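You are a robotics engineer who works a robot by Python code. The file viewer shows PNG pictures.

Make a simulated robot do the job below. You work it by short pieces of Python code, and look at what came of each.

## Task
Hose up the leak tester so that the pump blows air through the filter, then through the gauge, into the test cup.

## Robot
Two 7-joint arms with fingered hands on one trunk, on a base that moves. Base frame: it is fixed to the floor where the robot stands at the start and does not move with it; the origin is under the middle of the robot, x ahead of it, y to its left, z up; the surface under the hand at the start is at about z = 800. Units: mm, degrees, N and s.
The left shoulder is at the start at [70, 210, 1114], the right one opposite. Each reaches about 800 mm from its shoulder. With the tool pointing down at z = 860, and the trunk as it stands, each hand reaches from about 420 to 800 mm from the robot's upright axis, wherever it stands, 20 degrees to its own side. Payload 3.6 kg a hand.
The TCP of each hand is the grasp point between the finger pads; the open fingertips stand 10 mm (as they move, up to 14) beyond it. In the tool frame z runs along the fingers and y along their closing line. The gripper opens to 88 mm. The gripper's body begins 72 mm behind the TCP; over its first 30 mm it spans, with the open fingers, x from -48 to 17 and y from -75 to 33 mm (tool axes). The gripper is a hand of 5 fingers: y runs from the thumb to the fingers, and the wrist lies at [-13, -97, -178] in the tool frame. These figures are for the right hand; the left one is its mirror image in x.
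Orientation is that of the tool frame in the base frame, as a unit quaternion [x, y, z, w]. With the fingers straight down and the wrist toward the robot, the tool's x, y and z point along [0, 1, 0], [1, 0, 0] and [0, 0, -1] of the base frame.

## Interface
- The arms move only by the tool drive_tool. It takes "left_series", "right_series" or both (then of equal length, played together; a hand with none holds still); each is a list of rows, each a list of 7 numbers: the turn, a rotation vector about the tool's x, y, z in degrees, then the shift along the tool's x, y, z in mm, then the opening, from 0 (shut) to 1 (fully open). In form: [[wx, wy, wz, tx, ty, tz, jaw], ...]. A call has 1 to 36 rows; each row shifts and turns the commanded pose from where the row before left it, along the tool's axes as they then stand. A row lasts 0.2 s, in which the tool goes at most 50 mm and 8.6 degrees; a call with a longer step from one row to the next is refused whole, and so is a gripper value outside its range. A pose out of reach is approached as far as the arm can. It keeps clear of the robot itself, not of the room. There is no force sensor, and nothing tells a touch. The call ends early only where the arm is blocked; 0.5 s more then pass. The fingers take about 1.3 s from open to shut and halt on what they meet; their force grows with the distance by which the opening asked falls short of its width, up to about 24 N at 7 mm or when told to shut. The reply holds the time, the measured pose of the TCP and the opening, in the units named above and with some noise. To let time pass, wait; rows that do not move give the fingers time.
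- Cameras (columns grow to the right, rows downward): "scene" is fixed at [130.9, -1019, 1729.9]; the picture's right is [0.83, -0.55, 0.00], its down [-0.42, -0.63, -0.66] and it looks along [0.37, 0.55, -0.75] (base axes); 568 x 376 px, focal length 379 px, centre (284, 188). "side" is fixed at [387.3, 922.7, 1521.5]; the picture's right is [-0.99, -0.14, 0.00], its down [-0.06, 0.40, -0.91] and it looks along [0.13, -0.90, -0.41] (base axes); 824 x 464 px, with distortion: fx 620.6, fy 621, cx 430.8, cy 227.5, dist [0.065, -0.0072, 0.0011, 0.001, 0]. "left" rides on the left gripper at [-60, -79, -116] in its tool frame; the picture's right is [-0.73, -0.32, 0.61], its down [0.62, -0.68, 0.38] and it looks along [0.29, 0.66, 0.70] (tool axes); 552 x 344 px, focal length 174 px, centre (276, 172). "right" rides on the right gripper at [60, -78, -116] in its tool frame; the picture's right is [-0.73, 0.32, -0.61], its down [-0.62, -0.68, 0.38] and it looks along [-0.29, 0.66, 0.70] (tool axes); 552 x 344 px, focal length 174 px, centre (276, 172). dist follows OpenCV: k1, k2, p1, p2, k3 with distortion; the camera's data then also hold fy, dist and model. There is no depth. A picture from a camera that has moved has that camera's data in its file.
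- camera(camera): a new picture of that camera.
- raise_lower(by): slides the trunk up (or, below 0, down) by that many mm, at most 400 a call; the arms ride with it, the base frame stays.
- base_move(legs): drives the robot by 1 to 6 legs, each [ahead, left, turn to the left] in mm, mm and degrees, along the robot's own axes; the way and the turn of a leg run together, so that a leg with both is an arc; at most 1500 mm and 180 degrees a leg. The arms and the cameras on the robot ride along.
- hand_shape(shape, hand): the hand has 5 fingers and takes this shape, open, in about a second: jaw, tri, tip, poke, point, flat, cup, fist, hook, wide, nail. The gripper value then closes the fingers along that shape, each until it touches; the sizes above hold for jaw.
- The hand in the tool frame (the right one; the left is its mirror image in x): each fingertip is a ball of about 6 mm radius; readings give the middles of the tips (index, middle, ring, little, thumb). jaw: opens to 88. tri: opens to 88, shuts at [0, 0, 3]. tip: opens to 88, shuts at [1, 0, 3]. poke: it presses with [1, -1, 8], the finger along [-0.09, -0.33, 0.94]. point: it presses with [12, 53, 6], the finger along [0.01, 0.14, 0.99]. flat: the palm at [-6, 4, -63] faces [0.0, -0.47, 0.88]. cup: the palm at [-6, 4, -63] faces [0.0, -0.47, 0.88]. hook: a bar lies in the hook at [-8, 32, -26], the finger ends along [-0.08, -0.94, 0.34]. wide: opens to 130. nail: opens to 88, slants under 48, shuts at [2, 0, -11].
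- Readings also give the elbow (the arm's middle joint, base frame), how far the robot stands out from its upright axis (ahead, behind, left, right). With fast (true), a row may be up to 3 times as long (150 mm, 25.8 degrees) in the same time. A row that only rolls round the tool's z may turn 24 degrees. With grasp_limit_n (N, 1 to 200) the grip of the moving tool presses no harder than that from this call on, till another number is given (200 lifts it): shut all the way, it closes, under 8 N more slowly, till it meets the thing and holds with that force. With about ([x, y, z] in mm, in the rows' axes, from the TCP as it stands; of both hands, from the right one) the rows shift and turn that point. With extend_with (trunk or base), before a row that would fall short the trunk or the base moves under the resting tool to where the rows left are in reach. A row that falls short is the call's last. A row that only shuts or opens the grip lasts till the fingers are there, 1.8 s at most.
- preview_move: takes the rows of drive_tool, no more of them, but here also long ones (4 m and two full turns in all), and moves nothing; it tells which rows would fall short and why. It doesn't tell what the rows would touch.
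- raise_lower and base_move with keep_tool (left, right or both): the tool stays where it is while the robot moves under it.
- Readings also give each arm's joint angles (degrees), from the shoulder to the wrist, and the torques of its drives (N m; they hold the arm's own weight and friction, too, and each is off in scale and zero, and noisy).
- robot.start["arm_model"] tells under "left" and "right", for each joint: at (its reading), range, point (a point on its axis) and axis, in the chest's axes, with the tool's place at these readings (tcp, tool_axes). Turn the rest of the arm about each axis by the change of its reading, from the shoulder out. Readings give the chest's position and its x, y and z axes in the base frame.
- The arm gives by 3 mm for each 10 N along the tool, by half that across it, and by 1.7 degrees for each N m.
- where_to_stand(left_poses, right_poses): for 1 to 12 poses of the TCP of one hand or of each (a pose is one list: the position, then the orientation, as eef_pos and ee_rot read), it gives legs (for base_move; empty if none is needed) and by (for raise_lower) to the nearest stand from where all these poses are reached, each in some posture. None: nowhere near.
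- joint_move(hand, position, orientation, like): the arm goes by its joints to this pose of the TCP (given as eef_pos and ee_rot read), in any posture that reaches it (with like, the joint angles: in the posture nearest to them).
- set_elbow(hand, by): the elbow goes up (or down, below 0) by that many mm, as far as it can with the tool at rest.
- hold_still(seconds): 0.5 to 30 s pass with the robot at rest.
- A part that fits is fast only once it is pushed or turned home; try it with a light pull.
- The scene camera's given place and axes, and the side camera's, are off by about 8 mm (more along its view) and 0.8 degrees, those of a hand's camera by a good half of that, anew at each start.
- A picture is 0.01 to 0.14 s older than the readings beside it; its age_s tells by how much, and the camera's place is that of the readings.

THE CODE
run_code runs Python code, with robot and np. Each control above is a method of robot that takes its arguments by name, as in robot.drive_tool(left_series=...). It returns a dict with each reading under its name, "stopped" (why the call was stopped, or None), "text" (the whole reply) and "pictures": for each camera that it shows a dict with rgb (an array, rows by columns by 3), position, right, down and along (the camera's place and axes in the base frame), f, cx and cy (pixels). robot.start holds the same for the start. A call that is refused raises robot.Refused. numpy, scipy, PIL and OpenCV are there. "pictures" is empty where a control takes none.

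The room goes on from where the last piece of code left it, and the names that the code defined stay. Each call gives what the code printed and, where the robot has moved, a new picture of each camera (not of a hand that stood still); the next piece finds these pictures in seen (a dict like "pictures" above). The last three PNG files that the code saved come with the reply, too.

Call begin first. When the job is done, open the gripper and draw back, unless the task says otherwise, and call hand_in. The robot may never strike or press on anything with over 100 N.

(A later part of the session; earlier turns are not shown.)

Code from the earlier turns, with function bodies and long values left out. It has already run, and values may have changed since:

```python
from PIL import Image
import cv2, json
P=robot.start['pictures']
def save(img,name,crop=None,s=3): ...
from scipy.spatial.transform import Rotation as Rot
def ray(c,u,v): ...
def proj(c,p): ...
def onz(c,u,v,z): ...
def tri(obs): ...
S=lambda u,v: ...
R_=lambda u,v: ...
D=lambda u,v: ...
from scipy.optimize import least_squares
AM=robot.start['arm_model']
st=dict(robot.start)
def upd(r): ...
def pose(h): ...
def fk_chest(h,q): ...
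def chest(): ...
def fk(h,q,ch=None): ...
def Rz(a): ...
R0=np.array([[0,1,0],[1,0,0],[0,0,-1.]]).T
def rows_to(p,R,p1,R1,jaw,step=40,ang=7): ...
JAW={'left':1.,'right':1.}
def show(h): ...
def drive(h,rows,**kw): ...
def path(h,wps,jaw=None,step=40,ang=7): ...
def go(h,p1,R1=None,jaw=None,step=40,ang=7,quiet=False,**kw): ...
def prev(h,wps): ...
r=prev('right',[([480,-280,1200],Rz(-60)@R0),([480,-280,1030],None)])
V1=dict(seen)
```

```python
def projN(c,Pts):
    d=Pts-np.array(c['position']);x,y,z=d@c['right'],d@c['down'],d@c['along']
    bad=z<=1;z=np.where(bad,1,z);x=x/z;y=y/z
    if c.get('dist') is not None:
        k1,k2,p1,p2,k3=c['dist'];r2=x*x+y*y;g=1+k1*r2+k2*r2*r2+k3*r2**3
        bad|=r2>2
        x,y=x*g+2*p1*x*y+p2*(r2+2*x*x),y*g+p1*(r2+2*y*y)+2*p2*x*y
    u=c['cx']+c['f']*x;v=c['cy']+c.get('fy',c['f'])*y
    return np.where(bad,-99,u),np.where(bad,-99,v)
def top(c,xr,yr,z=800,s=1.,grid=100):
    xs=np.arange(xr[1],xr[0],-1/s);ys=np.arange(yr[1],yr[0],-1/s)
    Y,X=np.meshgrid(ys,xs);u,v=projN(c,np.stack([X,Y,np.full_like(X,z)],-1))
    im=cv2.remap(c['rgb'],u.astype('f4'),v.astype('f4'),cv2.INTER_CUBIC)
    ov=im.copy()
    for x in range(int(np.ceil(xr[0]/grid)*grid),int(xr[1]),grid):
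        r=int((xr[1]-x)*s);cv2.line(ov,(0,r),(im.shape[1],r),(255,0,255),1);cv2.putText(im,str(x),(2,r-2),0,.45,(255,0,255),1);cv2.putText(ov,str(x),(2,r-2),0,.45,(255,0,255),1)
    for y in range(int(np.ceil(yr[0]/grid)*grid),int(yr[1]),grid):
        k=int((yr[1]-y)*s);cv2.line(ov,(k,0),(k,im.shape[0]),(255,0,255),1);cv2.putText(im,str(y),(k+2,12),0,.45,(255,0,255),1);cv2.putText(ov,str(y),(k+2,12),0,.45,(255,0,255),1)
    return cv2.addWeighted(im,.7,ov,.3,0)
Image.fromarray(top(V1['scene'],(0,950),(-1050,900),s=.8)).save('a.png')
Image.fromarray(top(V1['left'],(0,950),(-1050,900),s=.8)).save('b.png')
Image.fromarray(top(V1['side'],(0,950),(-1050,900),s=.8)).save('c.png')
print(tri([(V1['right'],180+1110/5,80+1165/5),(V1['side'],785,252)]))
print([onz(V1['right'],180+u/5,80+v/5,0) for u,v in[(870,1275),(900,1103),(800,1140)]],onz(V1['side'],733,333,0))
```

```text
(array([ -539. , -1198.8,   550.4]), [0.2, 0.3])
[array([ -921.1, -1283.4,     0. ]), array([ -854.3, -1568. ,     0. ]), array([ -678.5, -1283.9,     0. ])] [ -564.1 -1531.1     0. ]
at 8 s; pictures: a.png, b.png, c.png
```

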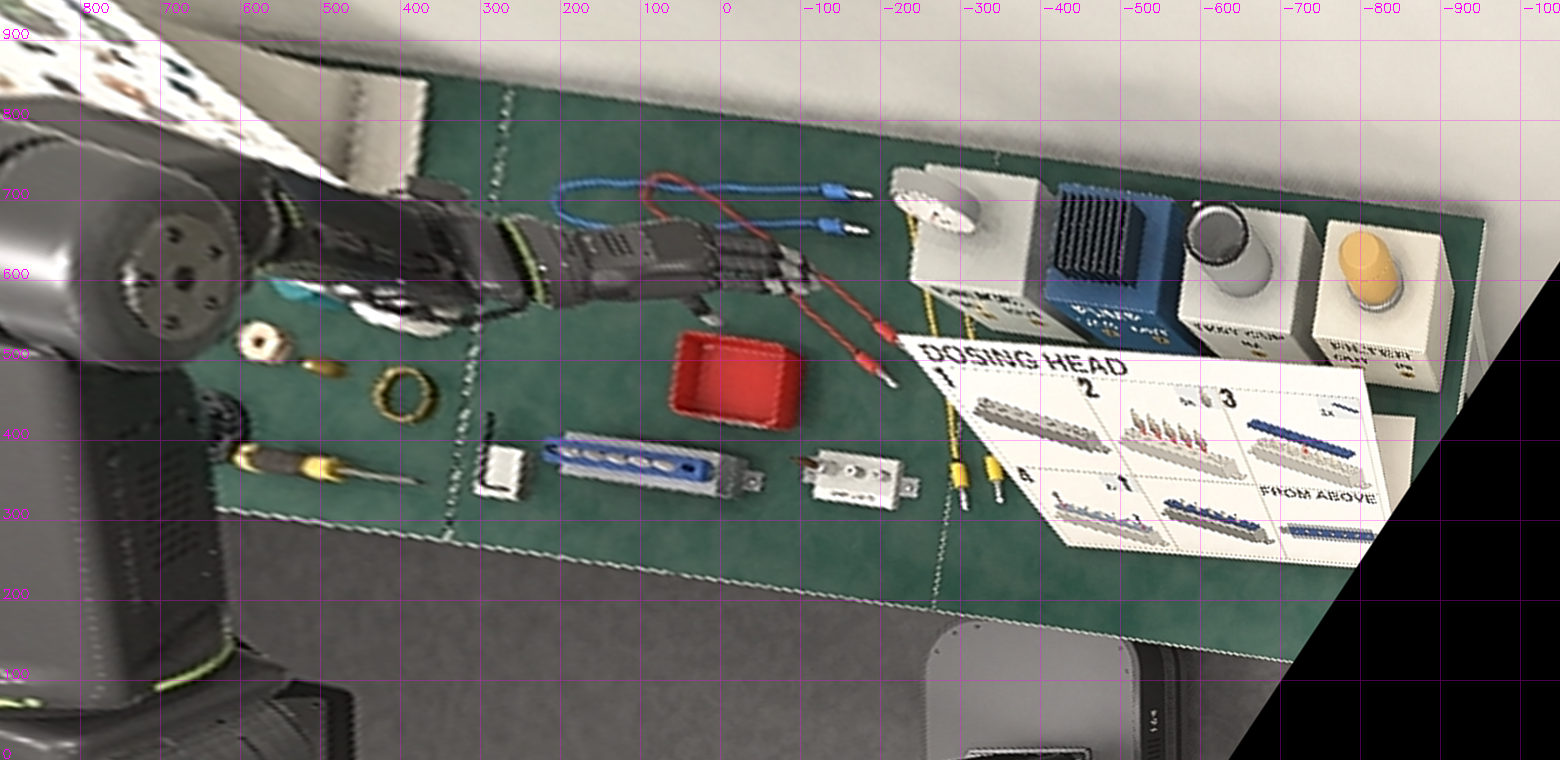

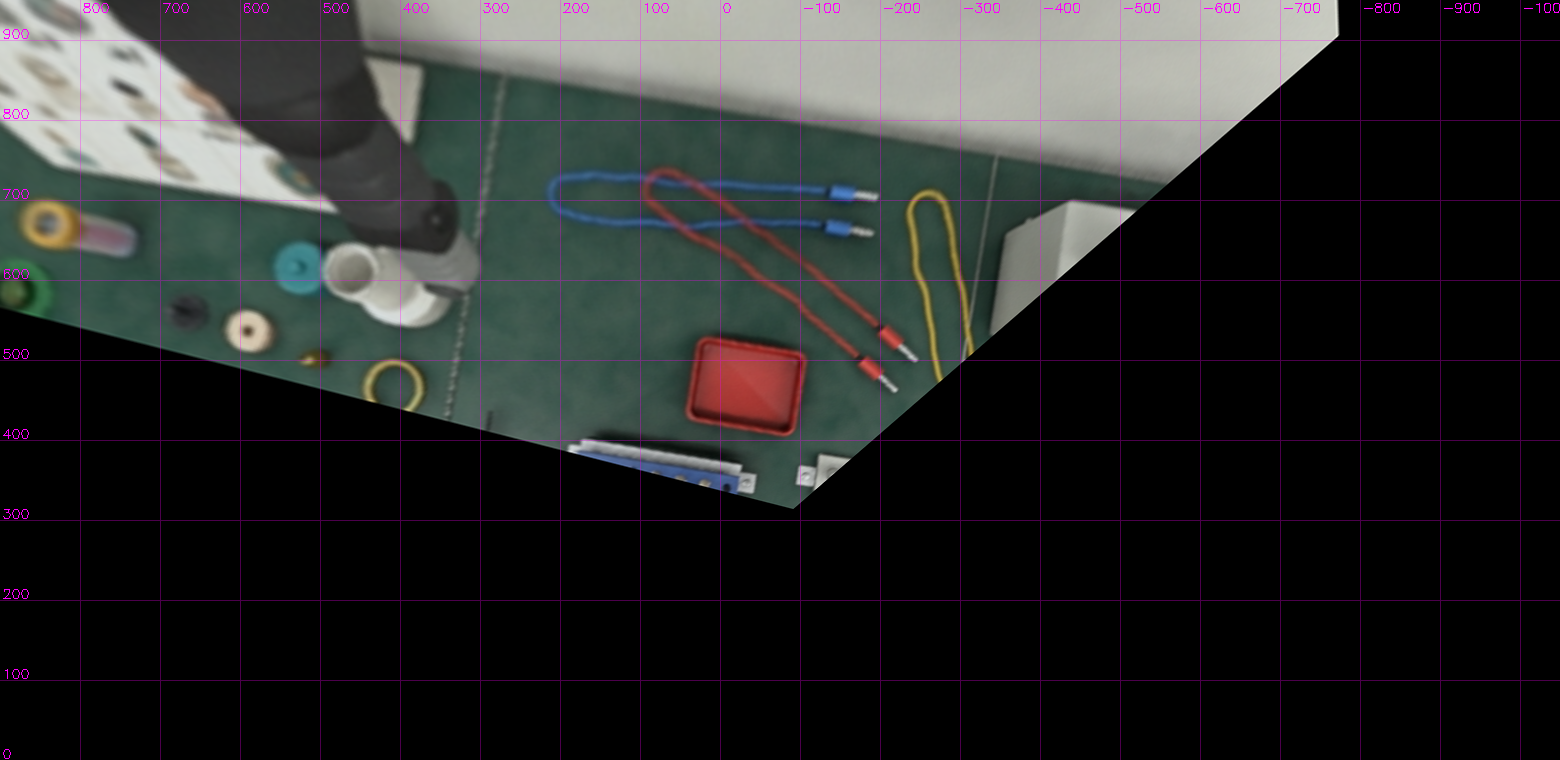

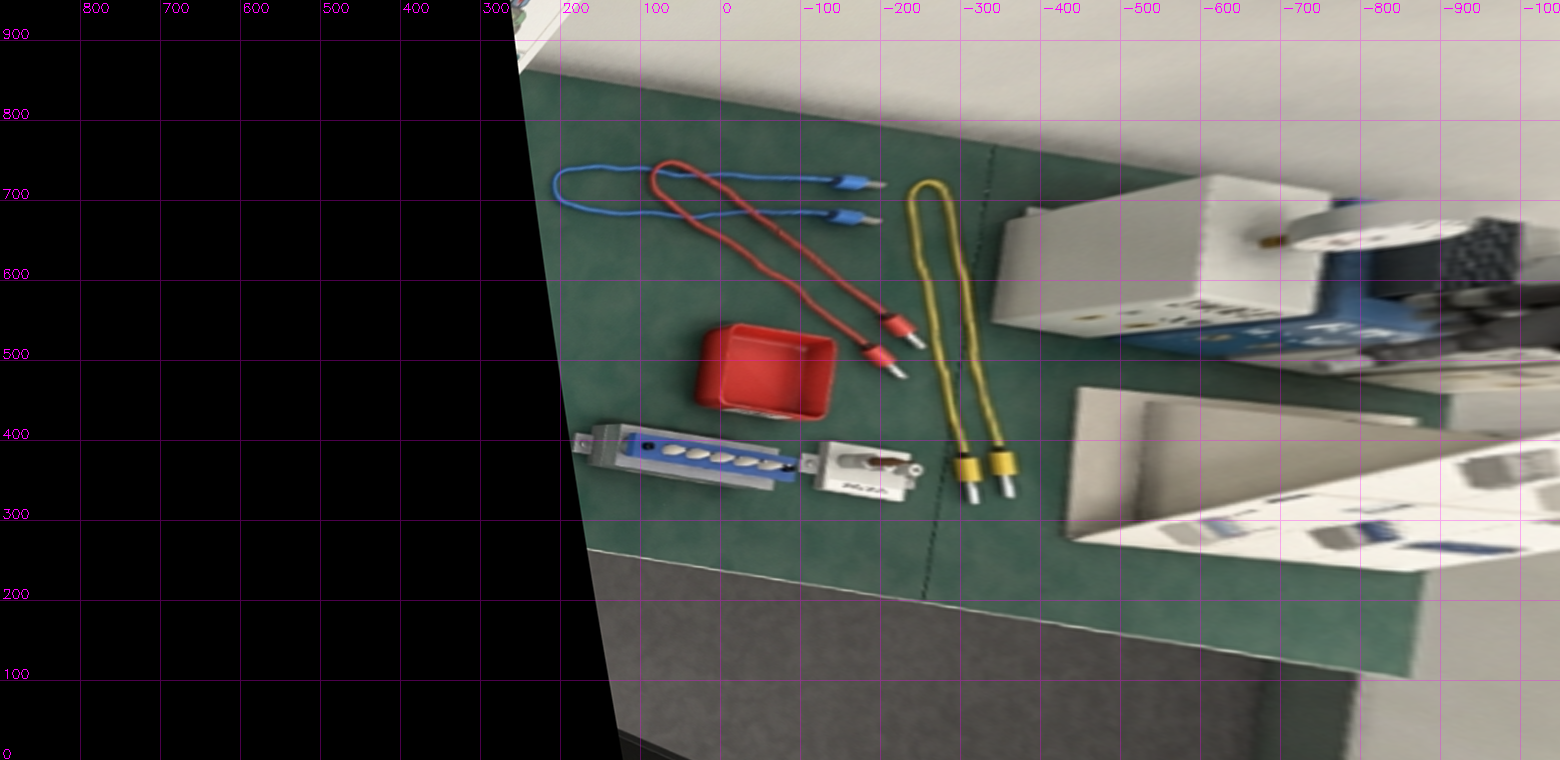

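```python
go('right',[520,-200,1080],Rz(-30)@R0)
ims=[]
for sh in ['tip','tri','nail','jaw']:
    upd(robot.hand_shape(shape=sh,hand='right'))
    for j in (0.45,0.18):
        r=drive('right',[[0,0,0,0,0,0,j]])
        print(sh,j,st['right_opening'],st['right_fingertips'], list(r['pictures']))
    a=robot.camera(camera='right')['pictures']['right']['rgb'];b=robot.camera(camera='side')['pictures']['side']
    u,v=proj(b,pose('right')[0]).astype(int)
    bb=cv2.resize(b['rgb'][v-100:v+30,u-70:u+90],(423,344),interpolation=cv2.INTER_CUBIC)
    ims.append(np.hstack([a,bb]))
JAW['right']=0.18
Image.fromarray(np.vstack(ims)).save('a.png')
```

```text
right p [ 522.1 -197.2 1081.3] x [0.5, 0.87, 0.0] z [0.0, 0.0, -1.0] open 87.8 q [-58.3, 146.6, 39.6, 116.5, -118.7, 64.0, -60.2] elbow [306.8, -368.3, 1434.9] stop None
tip 0.45 35.0 [[-0.2, 24.2, 4.1], [-7.4, -2.8, -40.1], [-20.4, -6.4, -46.2], [-30.3, -6.9, -51.7], [0.5, -26.0, 2.8]] []
tip 0.18 13.9 [[-0.2, 13.4, 3.6], [-7.2, -2.7, -38.6], [-20.4, -6.4, -46.2], [-30.1, -6.8, -52.0], [-0.3, -15.8, 2.2]] []
tri 0.45 39.4 [[6.8, 24.4, 3.2], [-7.1, 25.7, 3.1], [-20.4, -6.4, -46.2], [-30.2, -6.6, -52.1], [0.4, -26.8, 3.6]] []
tri 0.18 15.2 [[6.9, 14.4, 2.9], [-7.7, 13.9, 2.8], [-20.4, -6.4, -46.2], [-31.3, -7.4, -51.8], [0.3, -14.5, 3.3]] []
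nail 0.45 41.1 [[1.0, 26.8, -11.0], [-6.8, -2.8, -39.8], [-20.4, -6.4, -46.2], [-29.9, -6.4, -52.7], [0.7, -25.5, -12.5]] []
nail 0.18 14.7 [[2.1, 13.7, -9.9], [-6.8, -2.8, -39.8], [-20.4, -6.4, -46.2], [-30.7, -6.8, -51.6], [1.4, -13.6, -11.5]] []
jaw 0.45 39.7 [[5.4, 26.5, 3.7], [-9.4, 26.4, 2.3], [-23.0, 26.5, -0.5], [-35.6, 27.7, -11.1], [0.7, -25.5, 2.3]] []
jaw 0.18 14.3 [[4.9, 13.1, 3.0], [-8.8, 13.0, 3.3], [-22.9, 14.0, -0.2], [-36.4, 16.8, -9.6], [0.0, -12.7, 2.3]] []
at 26 s; pictures: scene, right, side, a.png
```

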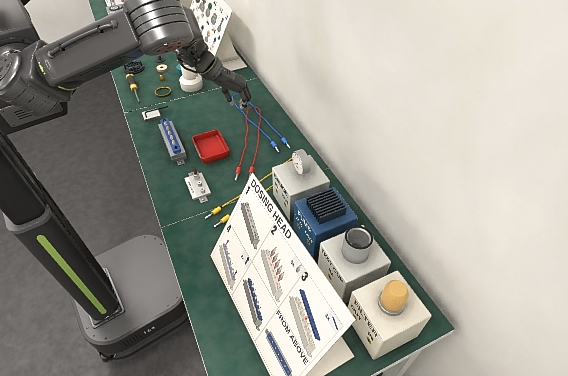

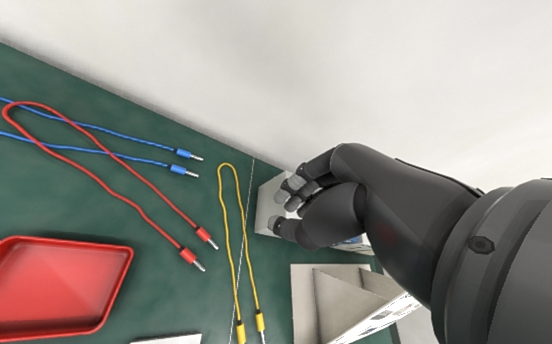

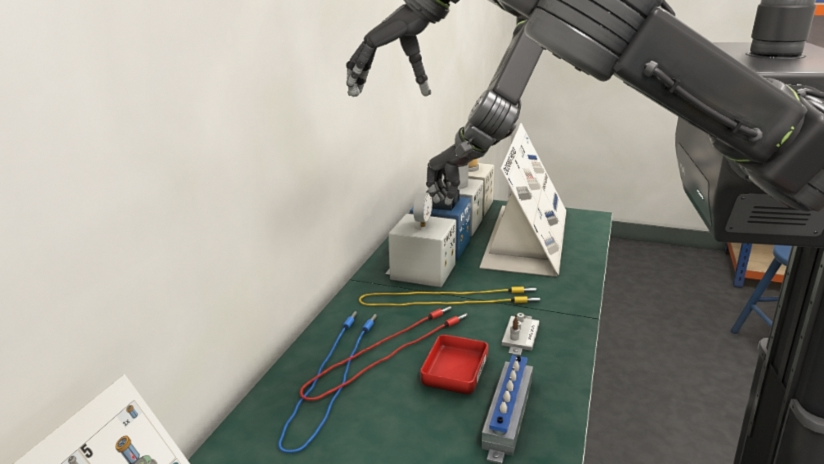

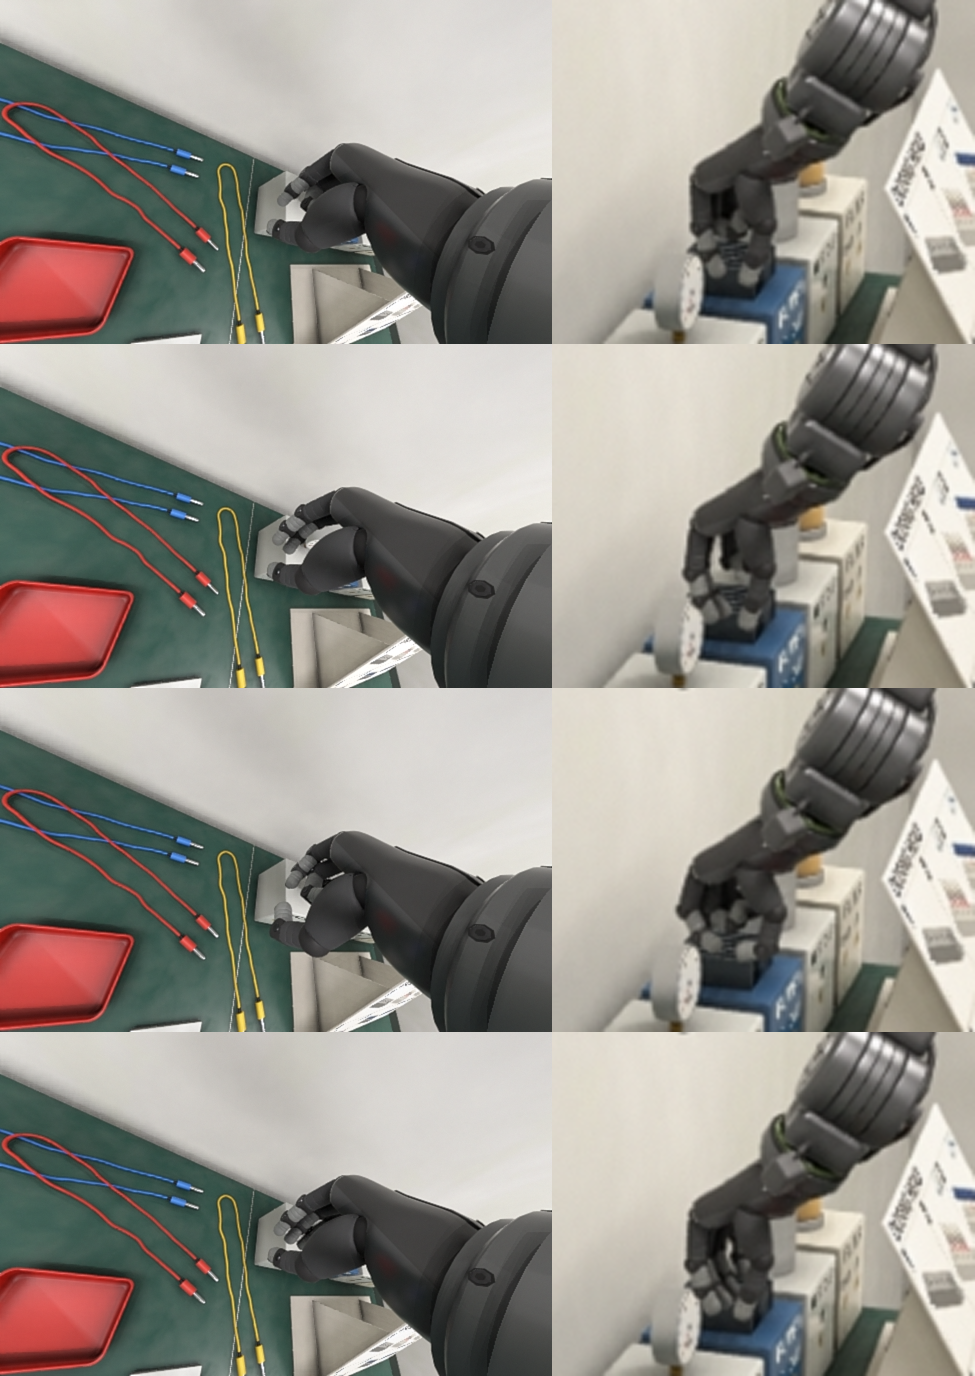

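```python
print('far wall foot',onz(V1['side'],612,240,0),onz(V1['side'],700,250,0))
go('right',[470,-260,1280],R0,jaw=1.0)
def base(): return np.array(st['robot x, y, heading'],float)
def base_to(x,y,h,**kw):
    b=base();d=Rz(b[2]).T@np.array([x-b[0],y-b[1],0]);t=h-b[2]
    legs=[]
    if np.hypot(d[0],d[1])>2: legs.append([float(d[0]),float(d[1]),0.])
    if abs(t)>.5: legs.append([0.,0.,float(t)])
    r=upd(robot.base_move(legs=legs,**kw));print('base',base(),r['stopped']);return r
base_to(-200,0,0)
base_to(-200,-618,-4.3)
show('left');show('right')
```

```text
far wall foot [ -168.2 -2415.      0. ] [ -624.2 -2354.1     0. ]
right p [ 469.6 -258.2 1278.4] x [-0.01, 1.0, 0.0] z [0.0, 0.0, -1.0] open 82.6 q [-21.9, 119.2, 39.5, 123.0, -89.8, 62.9, -124.6] elbow [152.6, -470.1, 1455.9] stop None
base [-204.8    2.1   -0.1] None
base [-199.3 -621.3   -4.4] None
left p [ 367.8 -615.6 1340.5] x [0.08, 1.0, 0.0] z [-0.0, 0.0, -1.0] open 87.9 q [122.5, 23.7, -97.0, 87.8, 86.1, -81.1, 64.6] elbow [140.5, -338.9, 1469.7] stop None
right p [ 248.5 -912.4 1279.2] x [0.07, 1.0, -0.0] z [0.0, -0.0, -1.0] open 82.6 q [-22.0, 119.3, 39.6, 122.9, -89.7, 62.9, -124.5] elbow [-82.6, -1100.3, 1459.1] stop None
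at 35 s; pictures: scene, right, left, side
```

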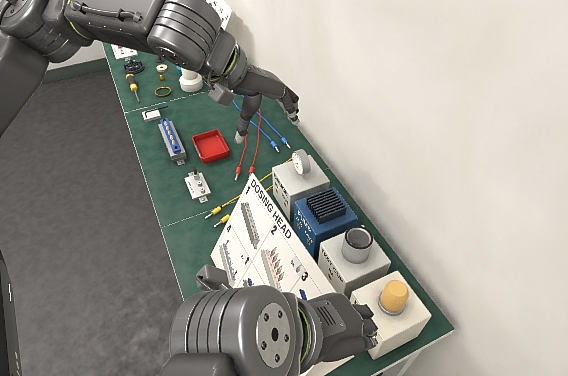

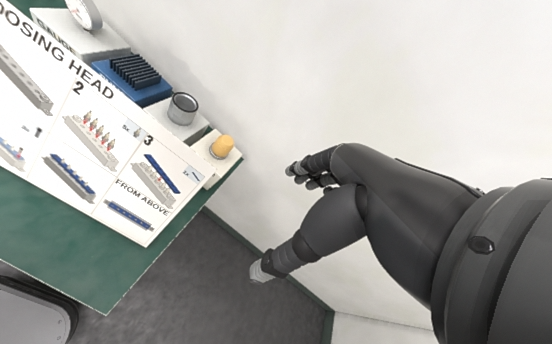

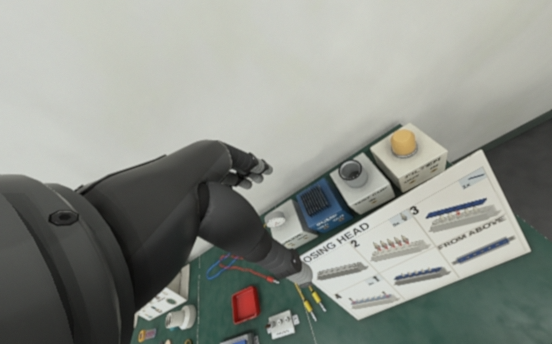

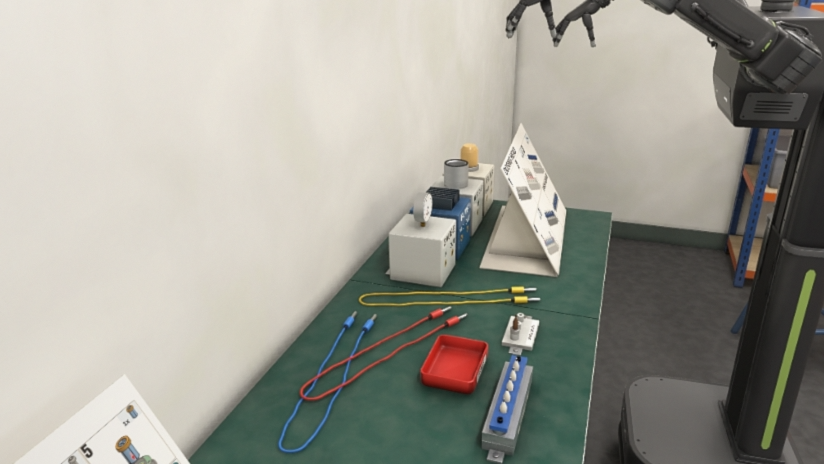

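```python
V2=dict(seen)
save(V2['left'],'a.png',(280,110,552,344),5)
save(V2['right'],'b.png',(0,0,260,330),4)
save(V2['side'],'c.png',(380,110,630,310),6)
```

```text
at 35 s; pictures: a.png, b.png, c.png
```

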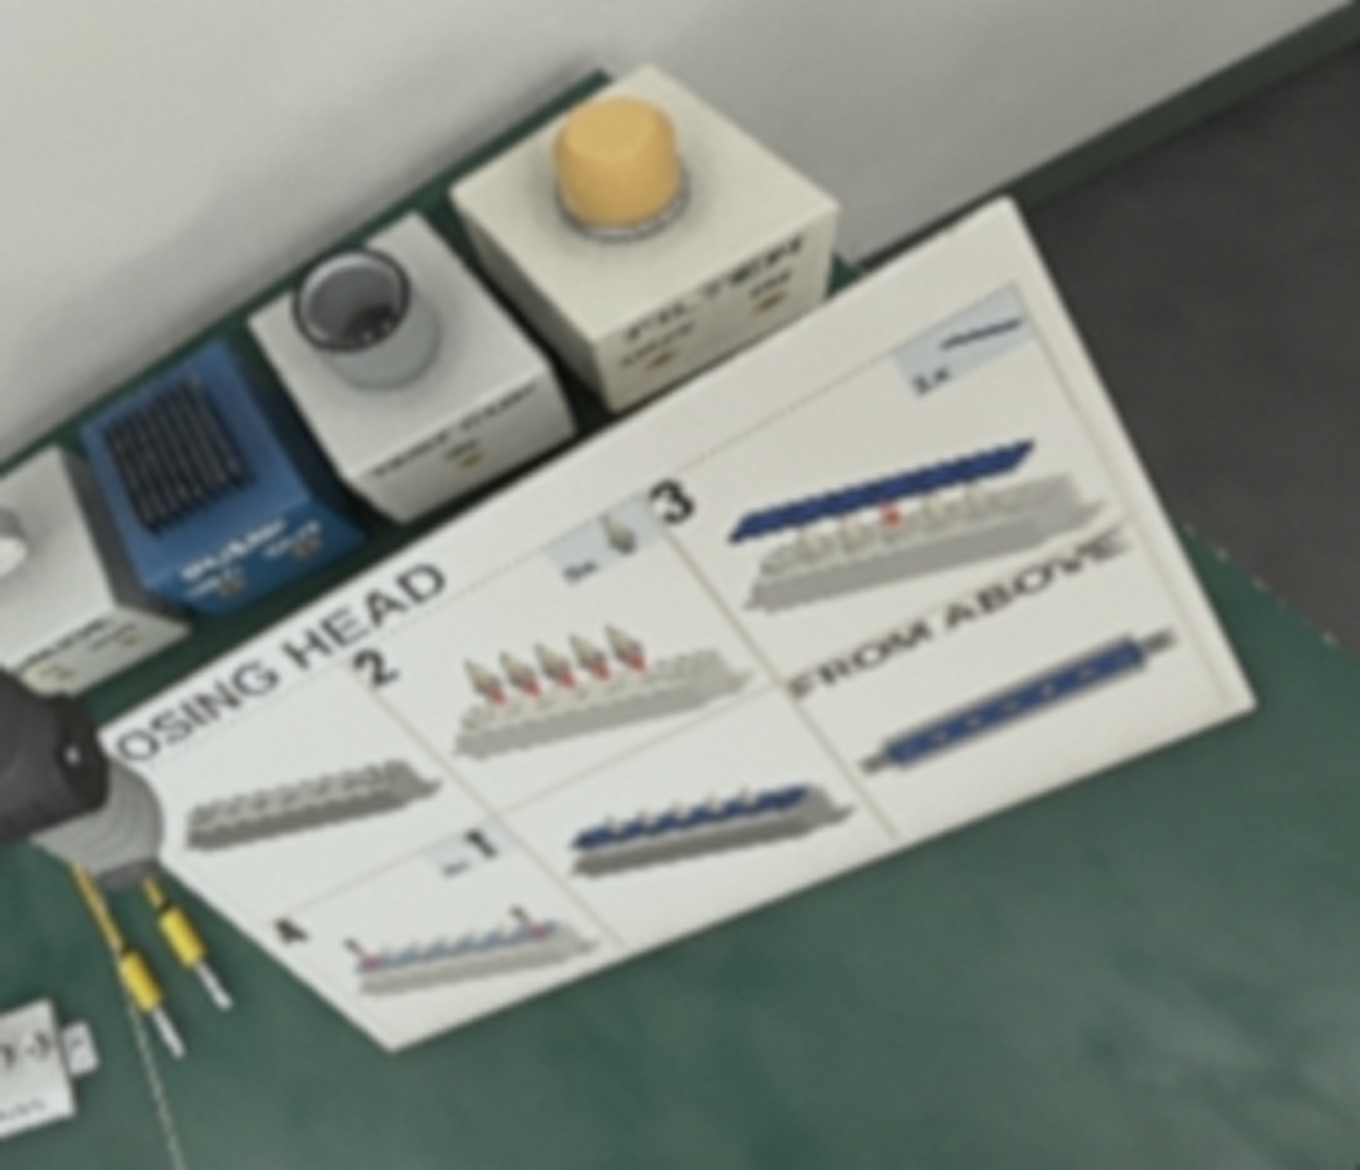

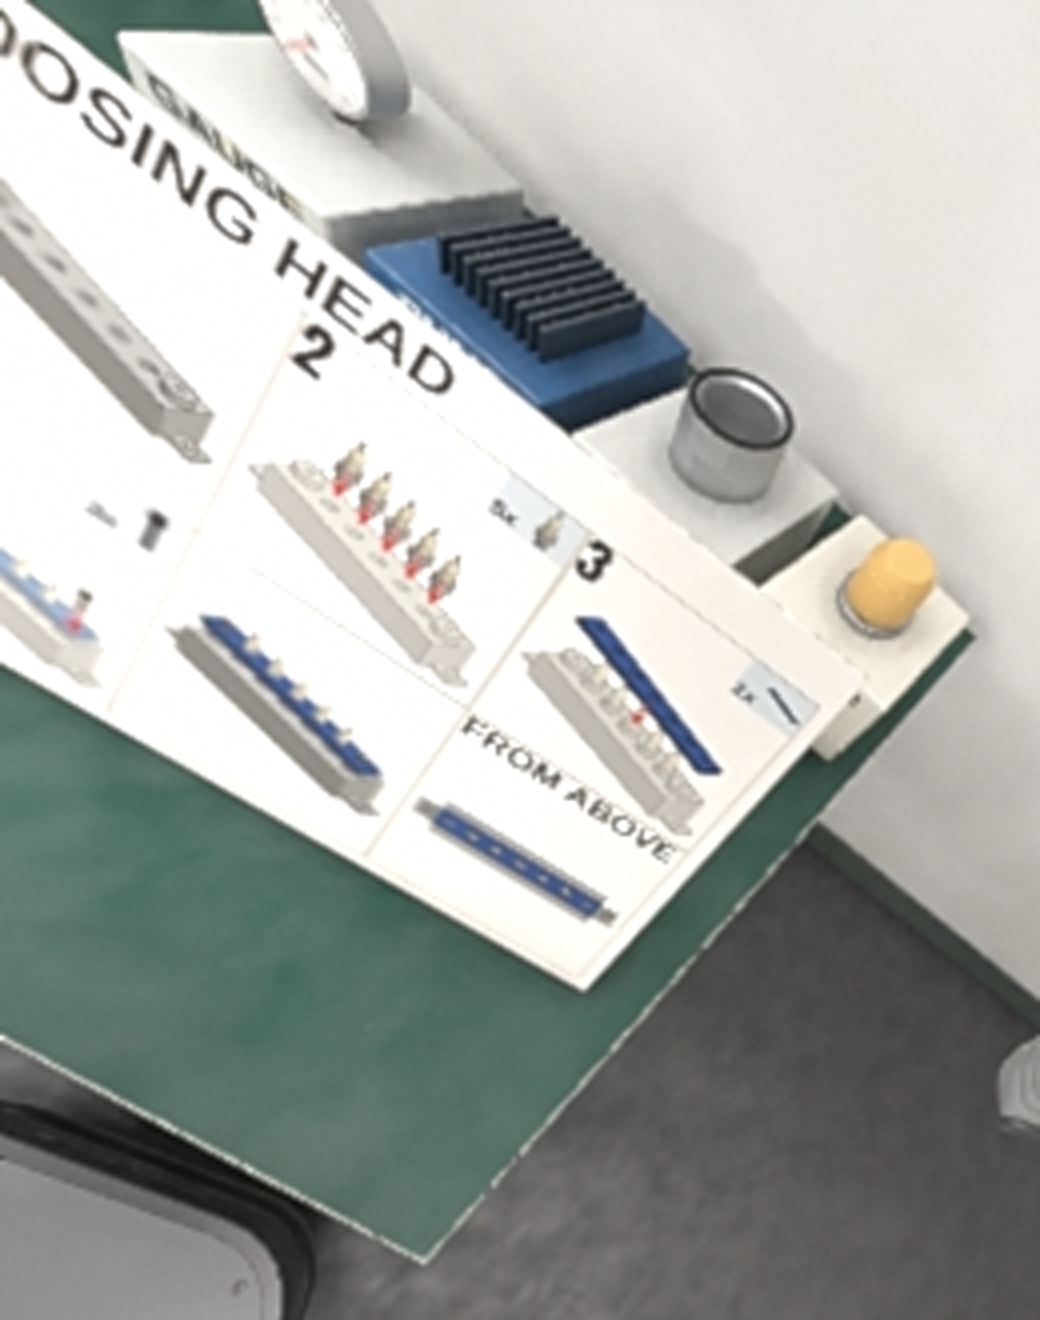

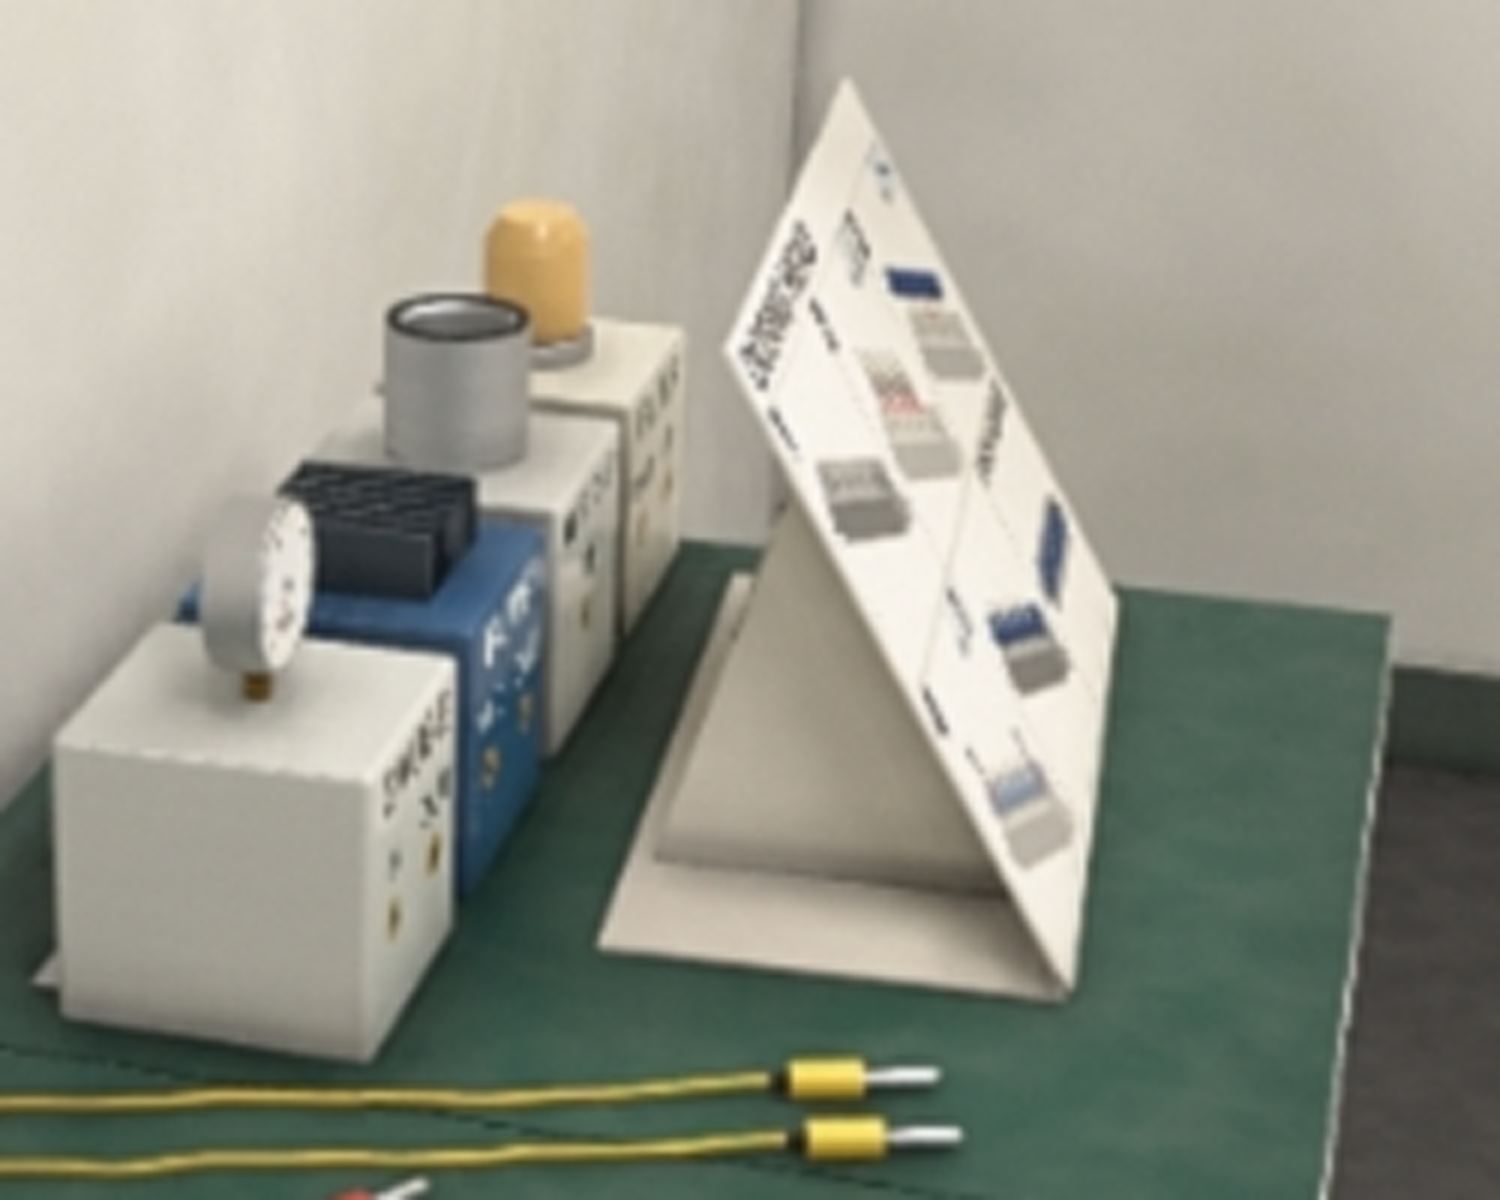

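```python
OBS=[]  # (camname, view, pointname, u, v)
def add(cn,view,x0,y0,s,**pts):
    for n,(u,v) in pts.items(): OBS.append((cn,view,n,x0+u/s,y0+v/s))
add('scene',P['scene'],130,60,4,gIN=(587,518),gOUT=(623,577),pVAC=(675,664),pOUT=(714,727),cup=(800,866),fIN=(958,1120),gtl=(569,431),cTL=(489,451),cBL=(321,781),cTR=(901,1049),y1=(346,602),y2=(381,637),r1=(433,441),r2=(486,438),b1=(573,337),b2=(617,322),cRR=(898,1187),bBR=(1297,1078),ftl=(889,927),ftbl=(1071,843),ftbr=(1207,1023),gtr=(640,544),gtbr=(800,484))
add('right',P['right'],0,20,4,gIN=(829,751),gOUT=(891,809),pVAC=(979,890),cup=(1139,1040),fIN=(1276,1170),fOUT=(1233,1128),gtl=(834,682),cTL=(1001,965),cBL=(598,1268),cRL=(839,920),y1=(499,967),y2=(588,988),r1=(531,650),r2=(614,631),b1=(670,457),b2=(716,436),gbl=(779,736),gtr=(969,820),gtbl=(957,575))
add('side',P['side'],260,140,4,r1=(770,726),r2=(706,695),b1=(435,740),b2=(357,727))
add('side',V2['side'],380,110,6,gIN=(394,918),gOUT=(433,855),pVAC=(490,768),pOUT=(527,712),cup=(586,615),fOUT=(643,528),fIN=(668,482),gtl=(368,779),gbl=(370,1062),gtr=(456,657),gtbl=(54,745),cTL=(723,352),cTR=(847,76),cBL=(1075,988),cBR=(1118,598),cRL=(598,945),cRR=(735,573),y1=(845,1137),y2=(827,1078),bFR=(1392,616),ftl=(624,408),ftr=(685,326))
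add('right',V1['right'],180,80,5,gIN=(294,533),gOUT=(408,511),gtl=(320,473),gbl=(178,582),gtbl=(203,129),gtr=(565,424),cRL=(446,648),cBL=(613,1033),y1=(305,1089))
add('left',V2['left'],280,110,5,gIN=(60,676),gOUT=(128,642),pVAC=(229,585),pOUT=(308,548),cup=(470,459),fOUT=(663,360),fIN=(768,303),cTR=(1010,195),cBR=(1256,706),cBL=(391,1051),y1=(140,982),y2=(181,936),ftl=(594,340),ftr=(839,205),ftbl=(451,191),ftbr=(649,63),bBR=(603,69))
add('right',V2['right'],0,0,4,cBR=(586,991),cTR=(868,681),bFR=(425,1263),bBR=(975,635),gtl=(119,31),gtr=(330,216),gtbr=(523,193),ftbl=(859,515),ftbr=(971,619))
def addv(cn,view,**pts): add(cn,view,0,0,1,**pts)
def centroid(c,uv,col,r=9):
    a=c['rgb'].astype(float);u,v=int(uv[0]),int(uv[1]);x0,y0=max(u-r,0),max(v-r,0);w=a[y0:v+r+1,x0:u+r+1]
    m={'r':w[...,0]-w[...,1:].max(-1),'b':w[...,2]-w[...,:2].max(-1),'y':w[...,:2].min(-1)-w[...,2]}[col]
    return m,x0,y0
CAL={k:np.zeros(6) for k in('scene','side','left','right')}
def corr(cn,c,d=None):
    d=CAL[cn] if d is None else d
    M=np.array([c['right'],c['down'],c['along']],float).T
    M=Rot.from_matrix(M).as_matrix()
    M2=M@Rot.from_rotvec(np.radians(d[3:])).as_matrix()
    o=dict(c);o['position']=np.array(c['position'])+M@d[:3];o['right'],o['down'],o['along']=M2.T;return o
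PT={}
def bundle(sig=0.5,verbose=True):
    names=sorted({o[2] for o in OBS if sum(p[2]==o[2] for p in OBS)>1})
    views={}
    for o in OBS:
        if o[2] in names: views.setdefault(id(o[1]),(o[0],o[1],[]))[2].append((names.index(o[2]),o[3],o[4]))
    vs=[(cn,c,np.array(l)) for cn,c,l in views.values()]
    X0=np.array([tri([(corr(o[0],o[1]),o[3],o[4]) for o in OBS if o[2]==n])[0] for n in names])
    cams=list(CAL)
    def res(x,split=False):
        cal=x[:24].reshape(4,6);dv=x[24:24+6*len(vs)].reshape(-1,6);X=x[24+6*len(vs):].reshape(-1,3);out=[]
        for (cn,c,l),e in zip(vs,dv):
            cc=corr(cn,c,cal[cams.index(cn)]+(e if cn in('left','right') else 0));u,v=projN(cc,X[l[:,0].astype(int)])
            out.append(np.stack([u-l[:,1],v-l[:,2]],1))
        if split: return out
        pr=cal/np.array([[8,8,12,.8,.8,.8]]*2+[[4,4,6,.45,.45,.45]]*2)
        return np.concatenate([np.concatenate(out).ravel()/sig,pr.ravel(),(dv/[.3,.3,.3,.08,.08,.08]).ravel()])
    x0=np.concatenate([np.array([CAL[k] for k in cams]).ravel(),np.zeros(6*len(vs)),X0.ravel()])
    s=least_squares(res,x0,loss='soft_l1',f_scale=2)
    cov=np.sqrt(np.diag(np.linalg.inv(s.jac.T@s.jac)))
    for i,k in enumerate(cams): CAL[k]=s.x[6*i:6*i+6];print(k,np.round(CAL[k],2).tolist(),'+-',np.round(cov[6*i:6*i+6],2).tolist())
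    X=s.x[24+6*len(vs):].reshape(-1,3);sd=cov[24+6*len(vs):].reshape(-1,3)
    for n,p,e in zip(names,X,sd):
        PT[n]=p
        if verbose: print(n,p,e)
    for (cn,c,l),r in zip(vs,res(s.x,True)):
        e=np.linalg.norm(r,axis=1);print(cn,'rms %.2f'%np.sqrt((e**2).mean()),[(names[int(i)],round(float(x),1)) for i,x in zip(l[:,0],e) if x>1.0])
bundle()
```

```text
scene [2.36, 0.99, -1.83, 0.09, -0.0, 0.92] +- [3.83, 4.14, 3.72, 0.22, 0.2, 0.21]
side [6.96, -1.08, 2.71, 0.14, -0.06, -0.04] +- [4.45, 5.41, 5.45, 0.2, 0.17, 0.21]
left [0.42, -2.27, 1.28, 0.3, -0.12, -0.65] +- [2.87, 2.71, 3.13, 0.21, 0.24, 0.21]
right [-5.55, -4.56, -3.34, 0.28, 0.21, -0.42] +- [2.48, 1.96, 2.83, 0.2, 0.19, 0.13]
b1 [ 668.6 -150.1  809.7] [1.7 1.8 4.2]
b2 [ 711.9 -156.8  809.3] [1.8 1.9 4.3]
bBR [ 664.8 -959.9  805.3] [3.6 2.2 6.6]
bFR [  94.4 -873.5  799.9] [2.3 2.  4.4]
cBL [ 269.2 -436.8  807.2] [1.8 1.6 3.7]
cBR [ 231.3 -854.5  808.6] [2.1 1.8 4.3]
cRL [ 460.4 -453.4  803.1] [1.6 2.  4.2]
cRR [ 422.  -871.   804.9] [2.1 2.  4.5]
cTL [ 421.  -449.7 1064.7] [1.4 1.5 3.5]
cTR [ 381.2 -869.1 1065. ] [1.7 1.6 4. ]
cup [ 485.9 -695.2  851.6] [1.7 1.6 4.1]
fIN [ 458.6 -870.1  852.2] [1.9 1.8 4.3]
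fOUT [ 467.3 -812.9  849.9] [1.9 2.1 4.4]
ftbl [ 599.8 -800.   921.8] [2.9 1.6 5.5]
ftbr [ 578.6 -921.4  926.4] [2.6 1.8 5.2]
ftl [ 475.  -781.1  923.4] [1.8 1.7 4.2]
ftr [ 454.3 -901.5  926.2] [2.  2.2 4.5]
gIN [ 536.  -371.5  852.5] [1.4 1.5 3.9]
gOUT [ 527.  -432.   849.9] [1.5 1.5 3.9]
gbl [ 541.6 -343.7  802.9] [1.5 1.7 4.2]
gtbl [ 669.  -364.3  921.9] [1.6 1.9 4.1]
gtbr [ 655.  -477.7  913.7] [6.8 6.  9.4]
gtl [ 542.5 -342.4  924.7] [1.3 1.5 3.7]
gtr [ 524.2 -464.4  923.5] [1.4 1.5 3.7]
pOUT [ 503.3 -578.9  850.9] [1.7 1.7 4. ]
pVAC [ 513.8 -519.7  850.4] [1.6 1.6 3.9]
r1 [ 498.9 -192.3  808.1] [1.6 1.7 3.9]
r2 [ 536.4 -216.   809.2] [1.6 1.7 4. ]
y1 [ 356.9 -303.4  808.6] [1.7 1.5 3.7]
y2 [ 365.4 -347.5  808. ] [1.7 1.6 3.8]
scene rms 0.42 []
right rms 0.47 [('gtr', 1.4)]
side rms 0.30 []
side rms 0.34 []
right rms 0.63 [('gtr', 1.2)]
left rms 0.35 []
right rms 0.47 []
at 35 s; pictures: none, as the robot has not moved
```

```python
CARD0={k:PT[k].copy() for k in('cBL','cBR','cTL','cTR','cRL','cRR')}
un=lambda v:np.array(v,float)/np.linalg.norm(v)
w=un((PT['cBR']+PT['cTR']-PT['cBL']-PT['cTL'])*[1,1,0]);ex=np.cross([0,0,1.],w);ez=np.array([0,0,1.])
up=np.sin(np.radians(30))*ex+np.cos(np.radians(30))*ez;nb=np.cos(np.radians(30))*ex-.5*ez
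cc=(PT['cBR']+PT['cTR']+PT['cBL']+PT['cTL'])/4
print(w,ex,cc,np.degrees(np.arctan2(ex[1],ex[0])))
def Ryz(y,z):
    y=un(y);z=un(z-(z@y)*y);return np.array([np.cross(y,z),y,z]).T
b=np.radians(15)
RL=Ryz(nb,w*np.cos(b)-up*np.sin(b));RR=Ryz(nb,-w*np.cos(b)-up*np.sin(b))
GL=cc+25*up+1.5*nb-188*w;GR=cc+25*up+1.5*nb+188*w
print(GL,GR)
wl=[(GL-110*w+[-20,0,260],RL),(GL-70*w,RL),(GL,RL),(GL-140*ex+[0,0,10],RL)]
wr=[(GR+110*w+[-20,0,260],RR),(GR+70*w,RR),(GR,RR),(GR-140*ex+[0,0,10],RR)]
prev('left',wl);prev('right',wr);
```

```text
[-0.1 -1.   0. ] [ 1.  -0.1  0. ] [ 325.7 -652.5  936.4] -5.304628718808157
[ 356.8 -466.6  957.3] [ 322.  -841.   957.3]
every row is in reach
left fingertips at the last pose, as now bent (base frame): [[261.0, -462.0, 947.0], [255.0, -458.0, 935.0], [249.0, -451.0, 924.0], [245.0, -432.0, 918.0], [173.0, -451.0, 993.0]]
right hand would fall short: row 5, 6, 7, 8 (row 5: joint 1, 7 at its end (1 is at the shoulder); short by 44.0 mm and 0.0 degrees; another posture of the arm reaches the last pose; with extend_with the robot looks for a place from which the rows are in reach)
right fingertips at the last pose, as now bent (base frame): [[228.0, -829.0, 947.0], [222.0, -831.0, 934.0], [215.0, -838.0, 923.0], [205.0, -855.0, 918.0], [140.0, -824.0, 992.0]]
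at 35 s; pictures: scene, side
```

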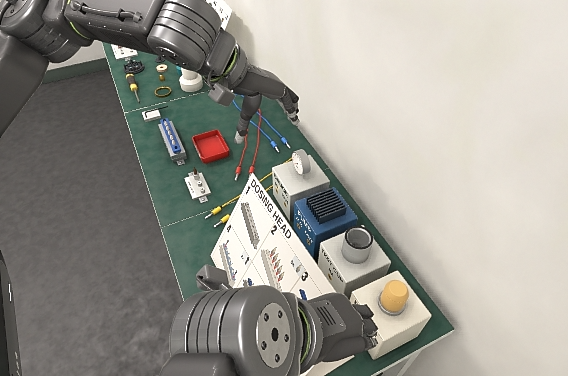

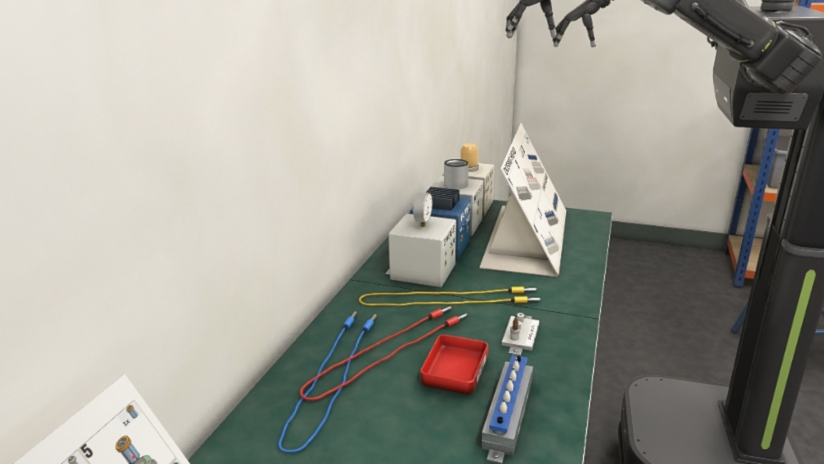

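```python
LIM={h:np.array(AM[h]['range']) for h in('left','right')}
def ik(h,p,R,q0,ch=None,wc=0.02):
    L=LIM[h];mid=L.mean(1);half=(L[:,1]-L[:,0])/2
    def res(q):
        p1,R1,_=fk(h,q,ch)
        return np.concatenate([p1-p,np.degrees(Rot.from_matrix(R1@R.T).as_rotvec())*3,wc*50*((q-mid)/half)**3])
    s=least_squares(res,np.clip(q0,L[:,0]+.1,L[:,1]-.1),bounds=(L[:,0],L[:,1]),max_nfev=60)
    return s.x,np.linalg.norm(s.fun[:6]),min((s.x-L[:,0]).min(),(L[:,1]-s.x).min())
rng=np.random.default_rng(0)
def iks(h,p,R,ch=None,n=12,pr=True):
    out=[]
    for i in range(n):
        L=LIM[h];q,e,m=ik(h,np.array(p,float),R,L[:,0]+(L[:,1]-L[:,0])*rng.uniform(.1,.9,7),ch)
        if e<1.5 and not any(np.abs(q-o[0]).max()<15 for o in out): out.append((q,m,fk(h,q,ch)[2][3]))
    out.sort(key=lambda o:-o[1])
    if pr:
        for q,m,el in out: print(h,q.round(),'margin',round(m),'elbow',el.round())
    return out
import time;t=time.time()
for h,wp in(('left',wl),('right',wr)):
    for i in(0,2,3): print(i);iks(h,*wp[i])
print(time.time()-t)
```

```text
0
left [  63.   75.  -59.   87.  -44.   60. -139.] margin 21 elbow [   8. -133. 1278.]
left [  50.   72.  -41.   87.  -51.   64. -135.] margin 17 elbow [   9. -138. 1255.]
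left [ 47.  71. -38.  87. 128. -65.  46.] margin 16 elbow [  10. -139. 1250.]
left [-38. 132.  -2.  87.  33.  56. 170.] margin 2 elbow [  53. -198. 1456.]
2
left [ 21.  34. -19.  72.  97. -60.  30.] margin 21 elbow [  19. -259. 1082.]
left [  24.   40.  -30.   72.  -73.   54. -152.] margin 20 elbow [  25. -239. 1100.]
left [  75.   49. -123.   72.   19.   35.  159.] margin 13 elbow [ 110. -215. 1240.]
3
left [ -2.  63. -29. 104. 121. -33.  26.] margin 40 elbow [ -73. -151. 1159.]
left [-10.  52. -13. 104. 106. -44.  33.] margin 37 elbow [-100. -178. 1116.]
left [ -10.   51.  -12.  104.  -76.   46. -146.] margin 26 elbow [-103. -181. 1112.]
left [  67.   72. -116.  104.   14.   21.  148.] margin 24 elbow [  12. -139. 1254.]
left [  80.   69. -132.  104. -150.  -23.  -45.] margin 14 elbow [  30. -145. 1270.]
0
right [ 54.  77. -51.  93. 134. -56.  45.] margin 25 elbow [  -83. -1134.  1277.]
right [  44.   75.  -38.   93.  -51.   59. -132.] margin 22 elbow [  -81. -1131.  1260.]
right [ 39.  73. -31.  93. 126. -61.  50.] margin 20 elbow [  -80. -1128.  1249.]
right [ -34.  132.   -5.   93. -145.  -51.  -12.] margin 15 elbow [  -24. -1074.  1466.]
right [133.  16. 147.  93.  77.  81. 147.] margin 0 elbow [  76. -951. 1495.]
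2
right [ 34.  50. -56.  77. 128. -37.  23.] margin 36 elbow [  -26. -1064.  1145.]
right [ 22.  41. -30.  77. 105. -49.  32.] margin 32 elbow [  -46. -1032.  1099.]
right [  26.   45.  -41.   77.  -66.   43. -151.] margin 21 elbow [  -39. -1048.  1118.]
right [  75.   50. -123.   77.   24.   30.  154.] margin 18 elbow [   42. -1069.  1243.]
right [  80.   48. -132.   77. -145.  -32.  -33.] margin 15 elbow [   55. -1062.  1256.]
3
right [-12.  51. -14. 108. 101. -40.  38.] margin 36 elbow [ -175. -1068.  1115.]
right [  64.   72. -114.  108.   23.   16.  139.] margin 33 elbow [  -64. -1125.  1251.]
right [ -12.   51.  -13.  108.  -79.   40. -142.] margin 30 elbow [ -176. -1067.  1114.]
right [  74.   70. -127.  108. -143.  -18.  -54.] margin 20 elbow [  -49. -1123.  1263.]
14.849614381790161
at 35 s; pictures: none, as the robot has not moved
```

```python
def jm(h,p,R,like=None):
    kw={} if like is None else {'like':[float(x) for x in like]}
    r=upd(robot.joint_move(hand=h,position=[float(x) for x in p],orientation=Rot.from_matrix(R).as_quat().tolist(),**kw));show(h);return r
for h in('left','right'): upd(robot.hand_shape(shape='tri',hand=h));JAW[h]=1.
jm('right',*wr[0],[50,76,-46,93,130,-57,47])
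jm('left',*wl[0],[52,72,-45,87,130,-63,45])
prev('left',wl[1:]);prev('right',wr[1:]);
```

```text
right p [ 292.4 -950.1 1216.9] x [0.5, 0.21, 0.84] z [-0.04, 0.97, -0.22] open 82.2 q [45.6, 75.8, -40.3, 94.1, 130.2, -57.6, 47.7] elbow [-84.7, -1132.3, 1265.6] stop None
left p [ 347.3 -357.7 1218.2] x [-0.46, 0.3, -0.84] z [-0.22, -0.95, -0.23] open 86.4 q [51.6, 73.0, -44.3, 87.3, 131.2, -63.1, 44.4] elbow [3.2, -136.8, 1261.5] stop None
every row is in reach
left fingertips at the last pose, as now bent (base frame): [[262.0, -461.0, 947.0], [256.0, -458.0, 935.0], [212.0, -403.0, 962.0], [209.0, -394.0, 957.0], [174.0, -450.0, 991.0]]
every row is in reach
right fingertips at the last pose, as now bent (base frame): [[229.0, -828.0, 947.0], [223.0, -830.0, 935.0], [169.0, -877.0, 962.0], [164.0, -884.0, 956.0], [140.0, -824.0, 992.0]]
at 45 s; pictures: scene, right, left, side
```

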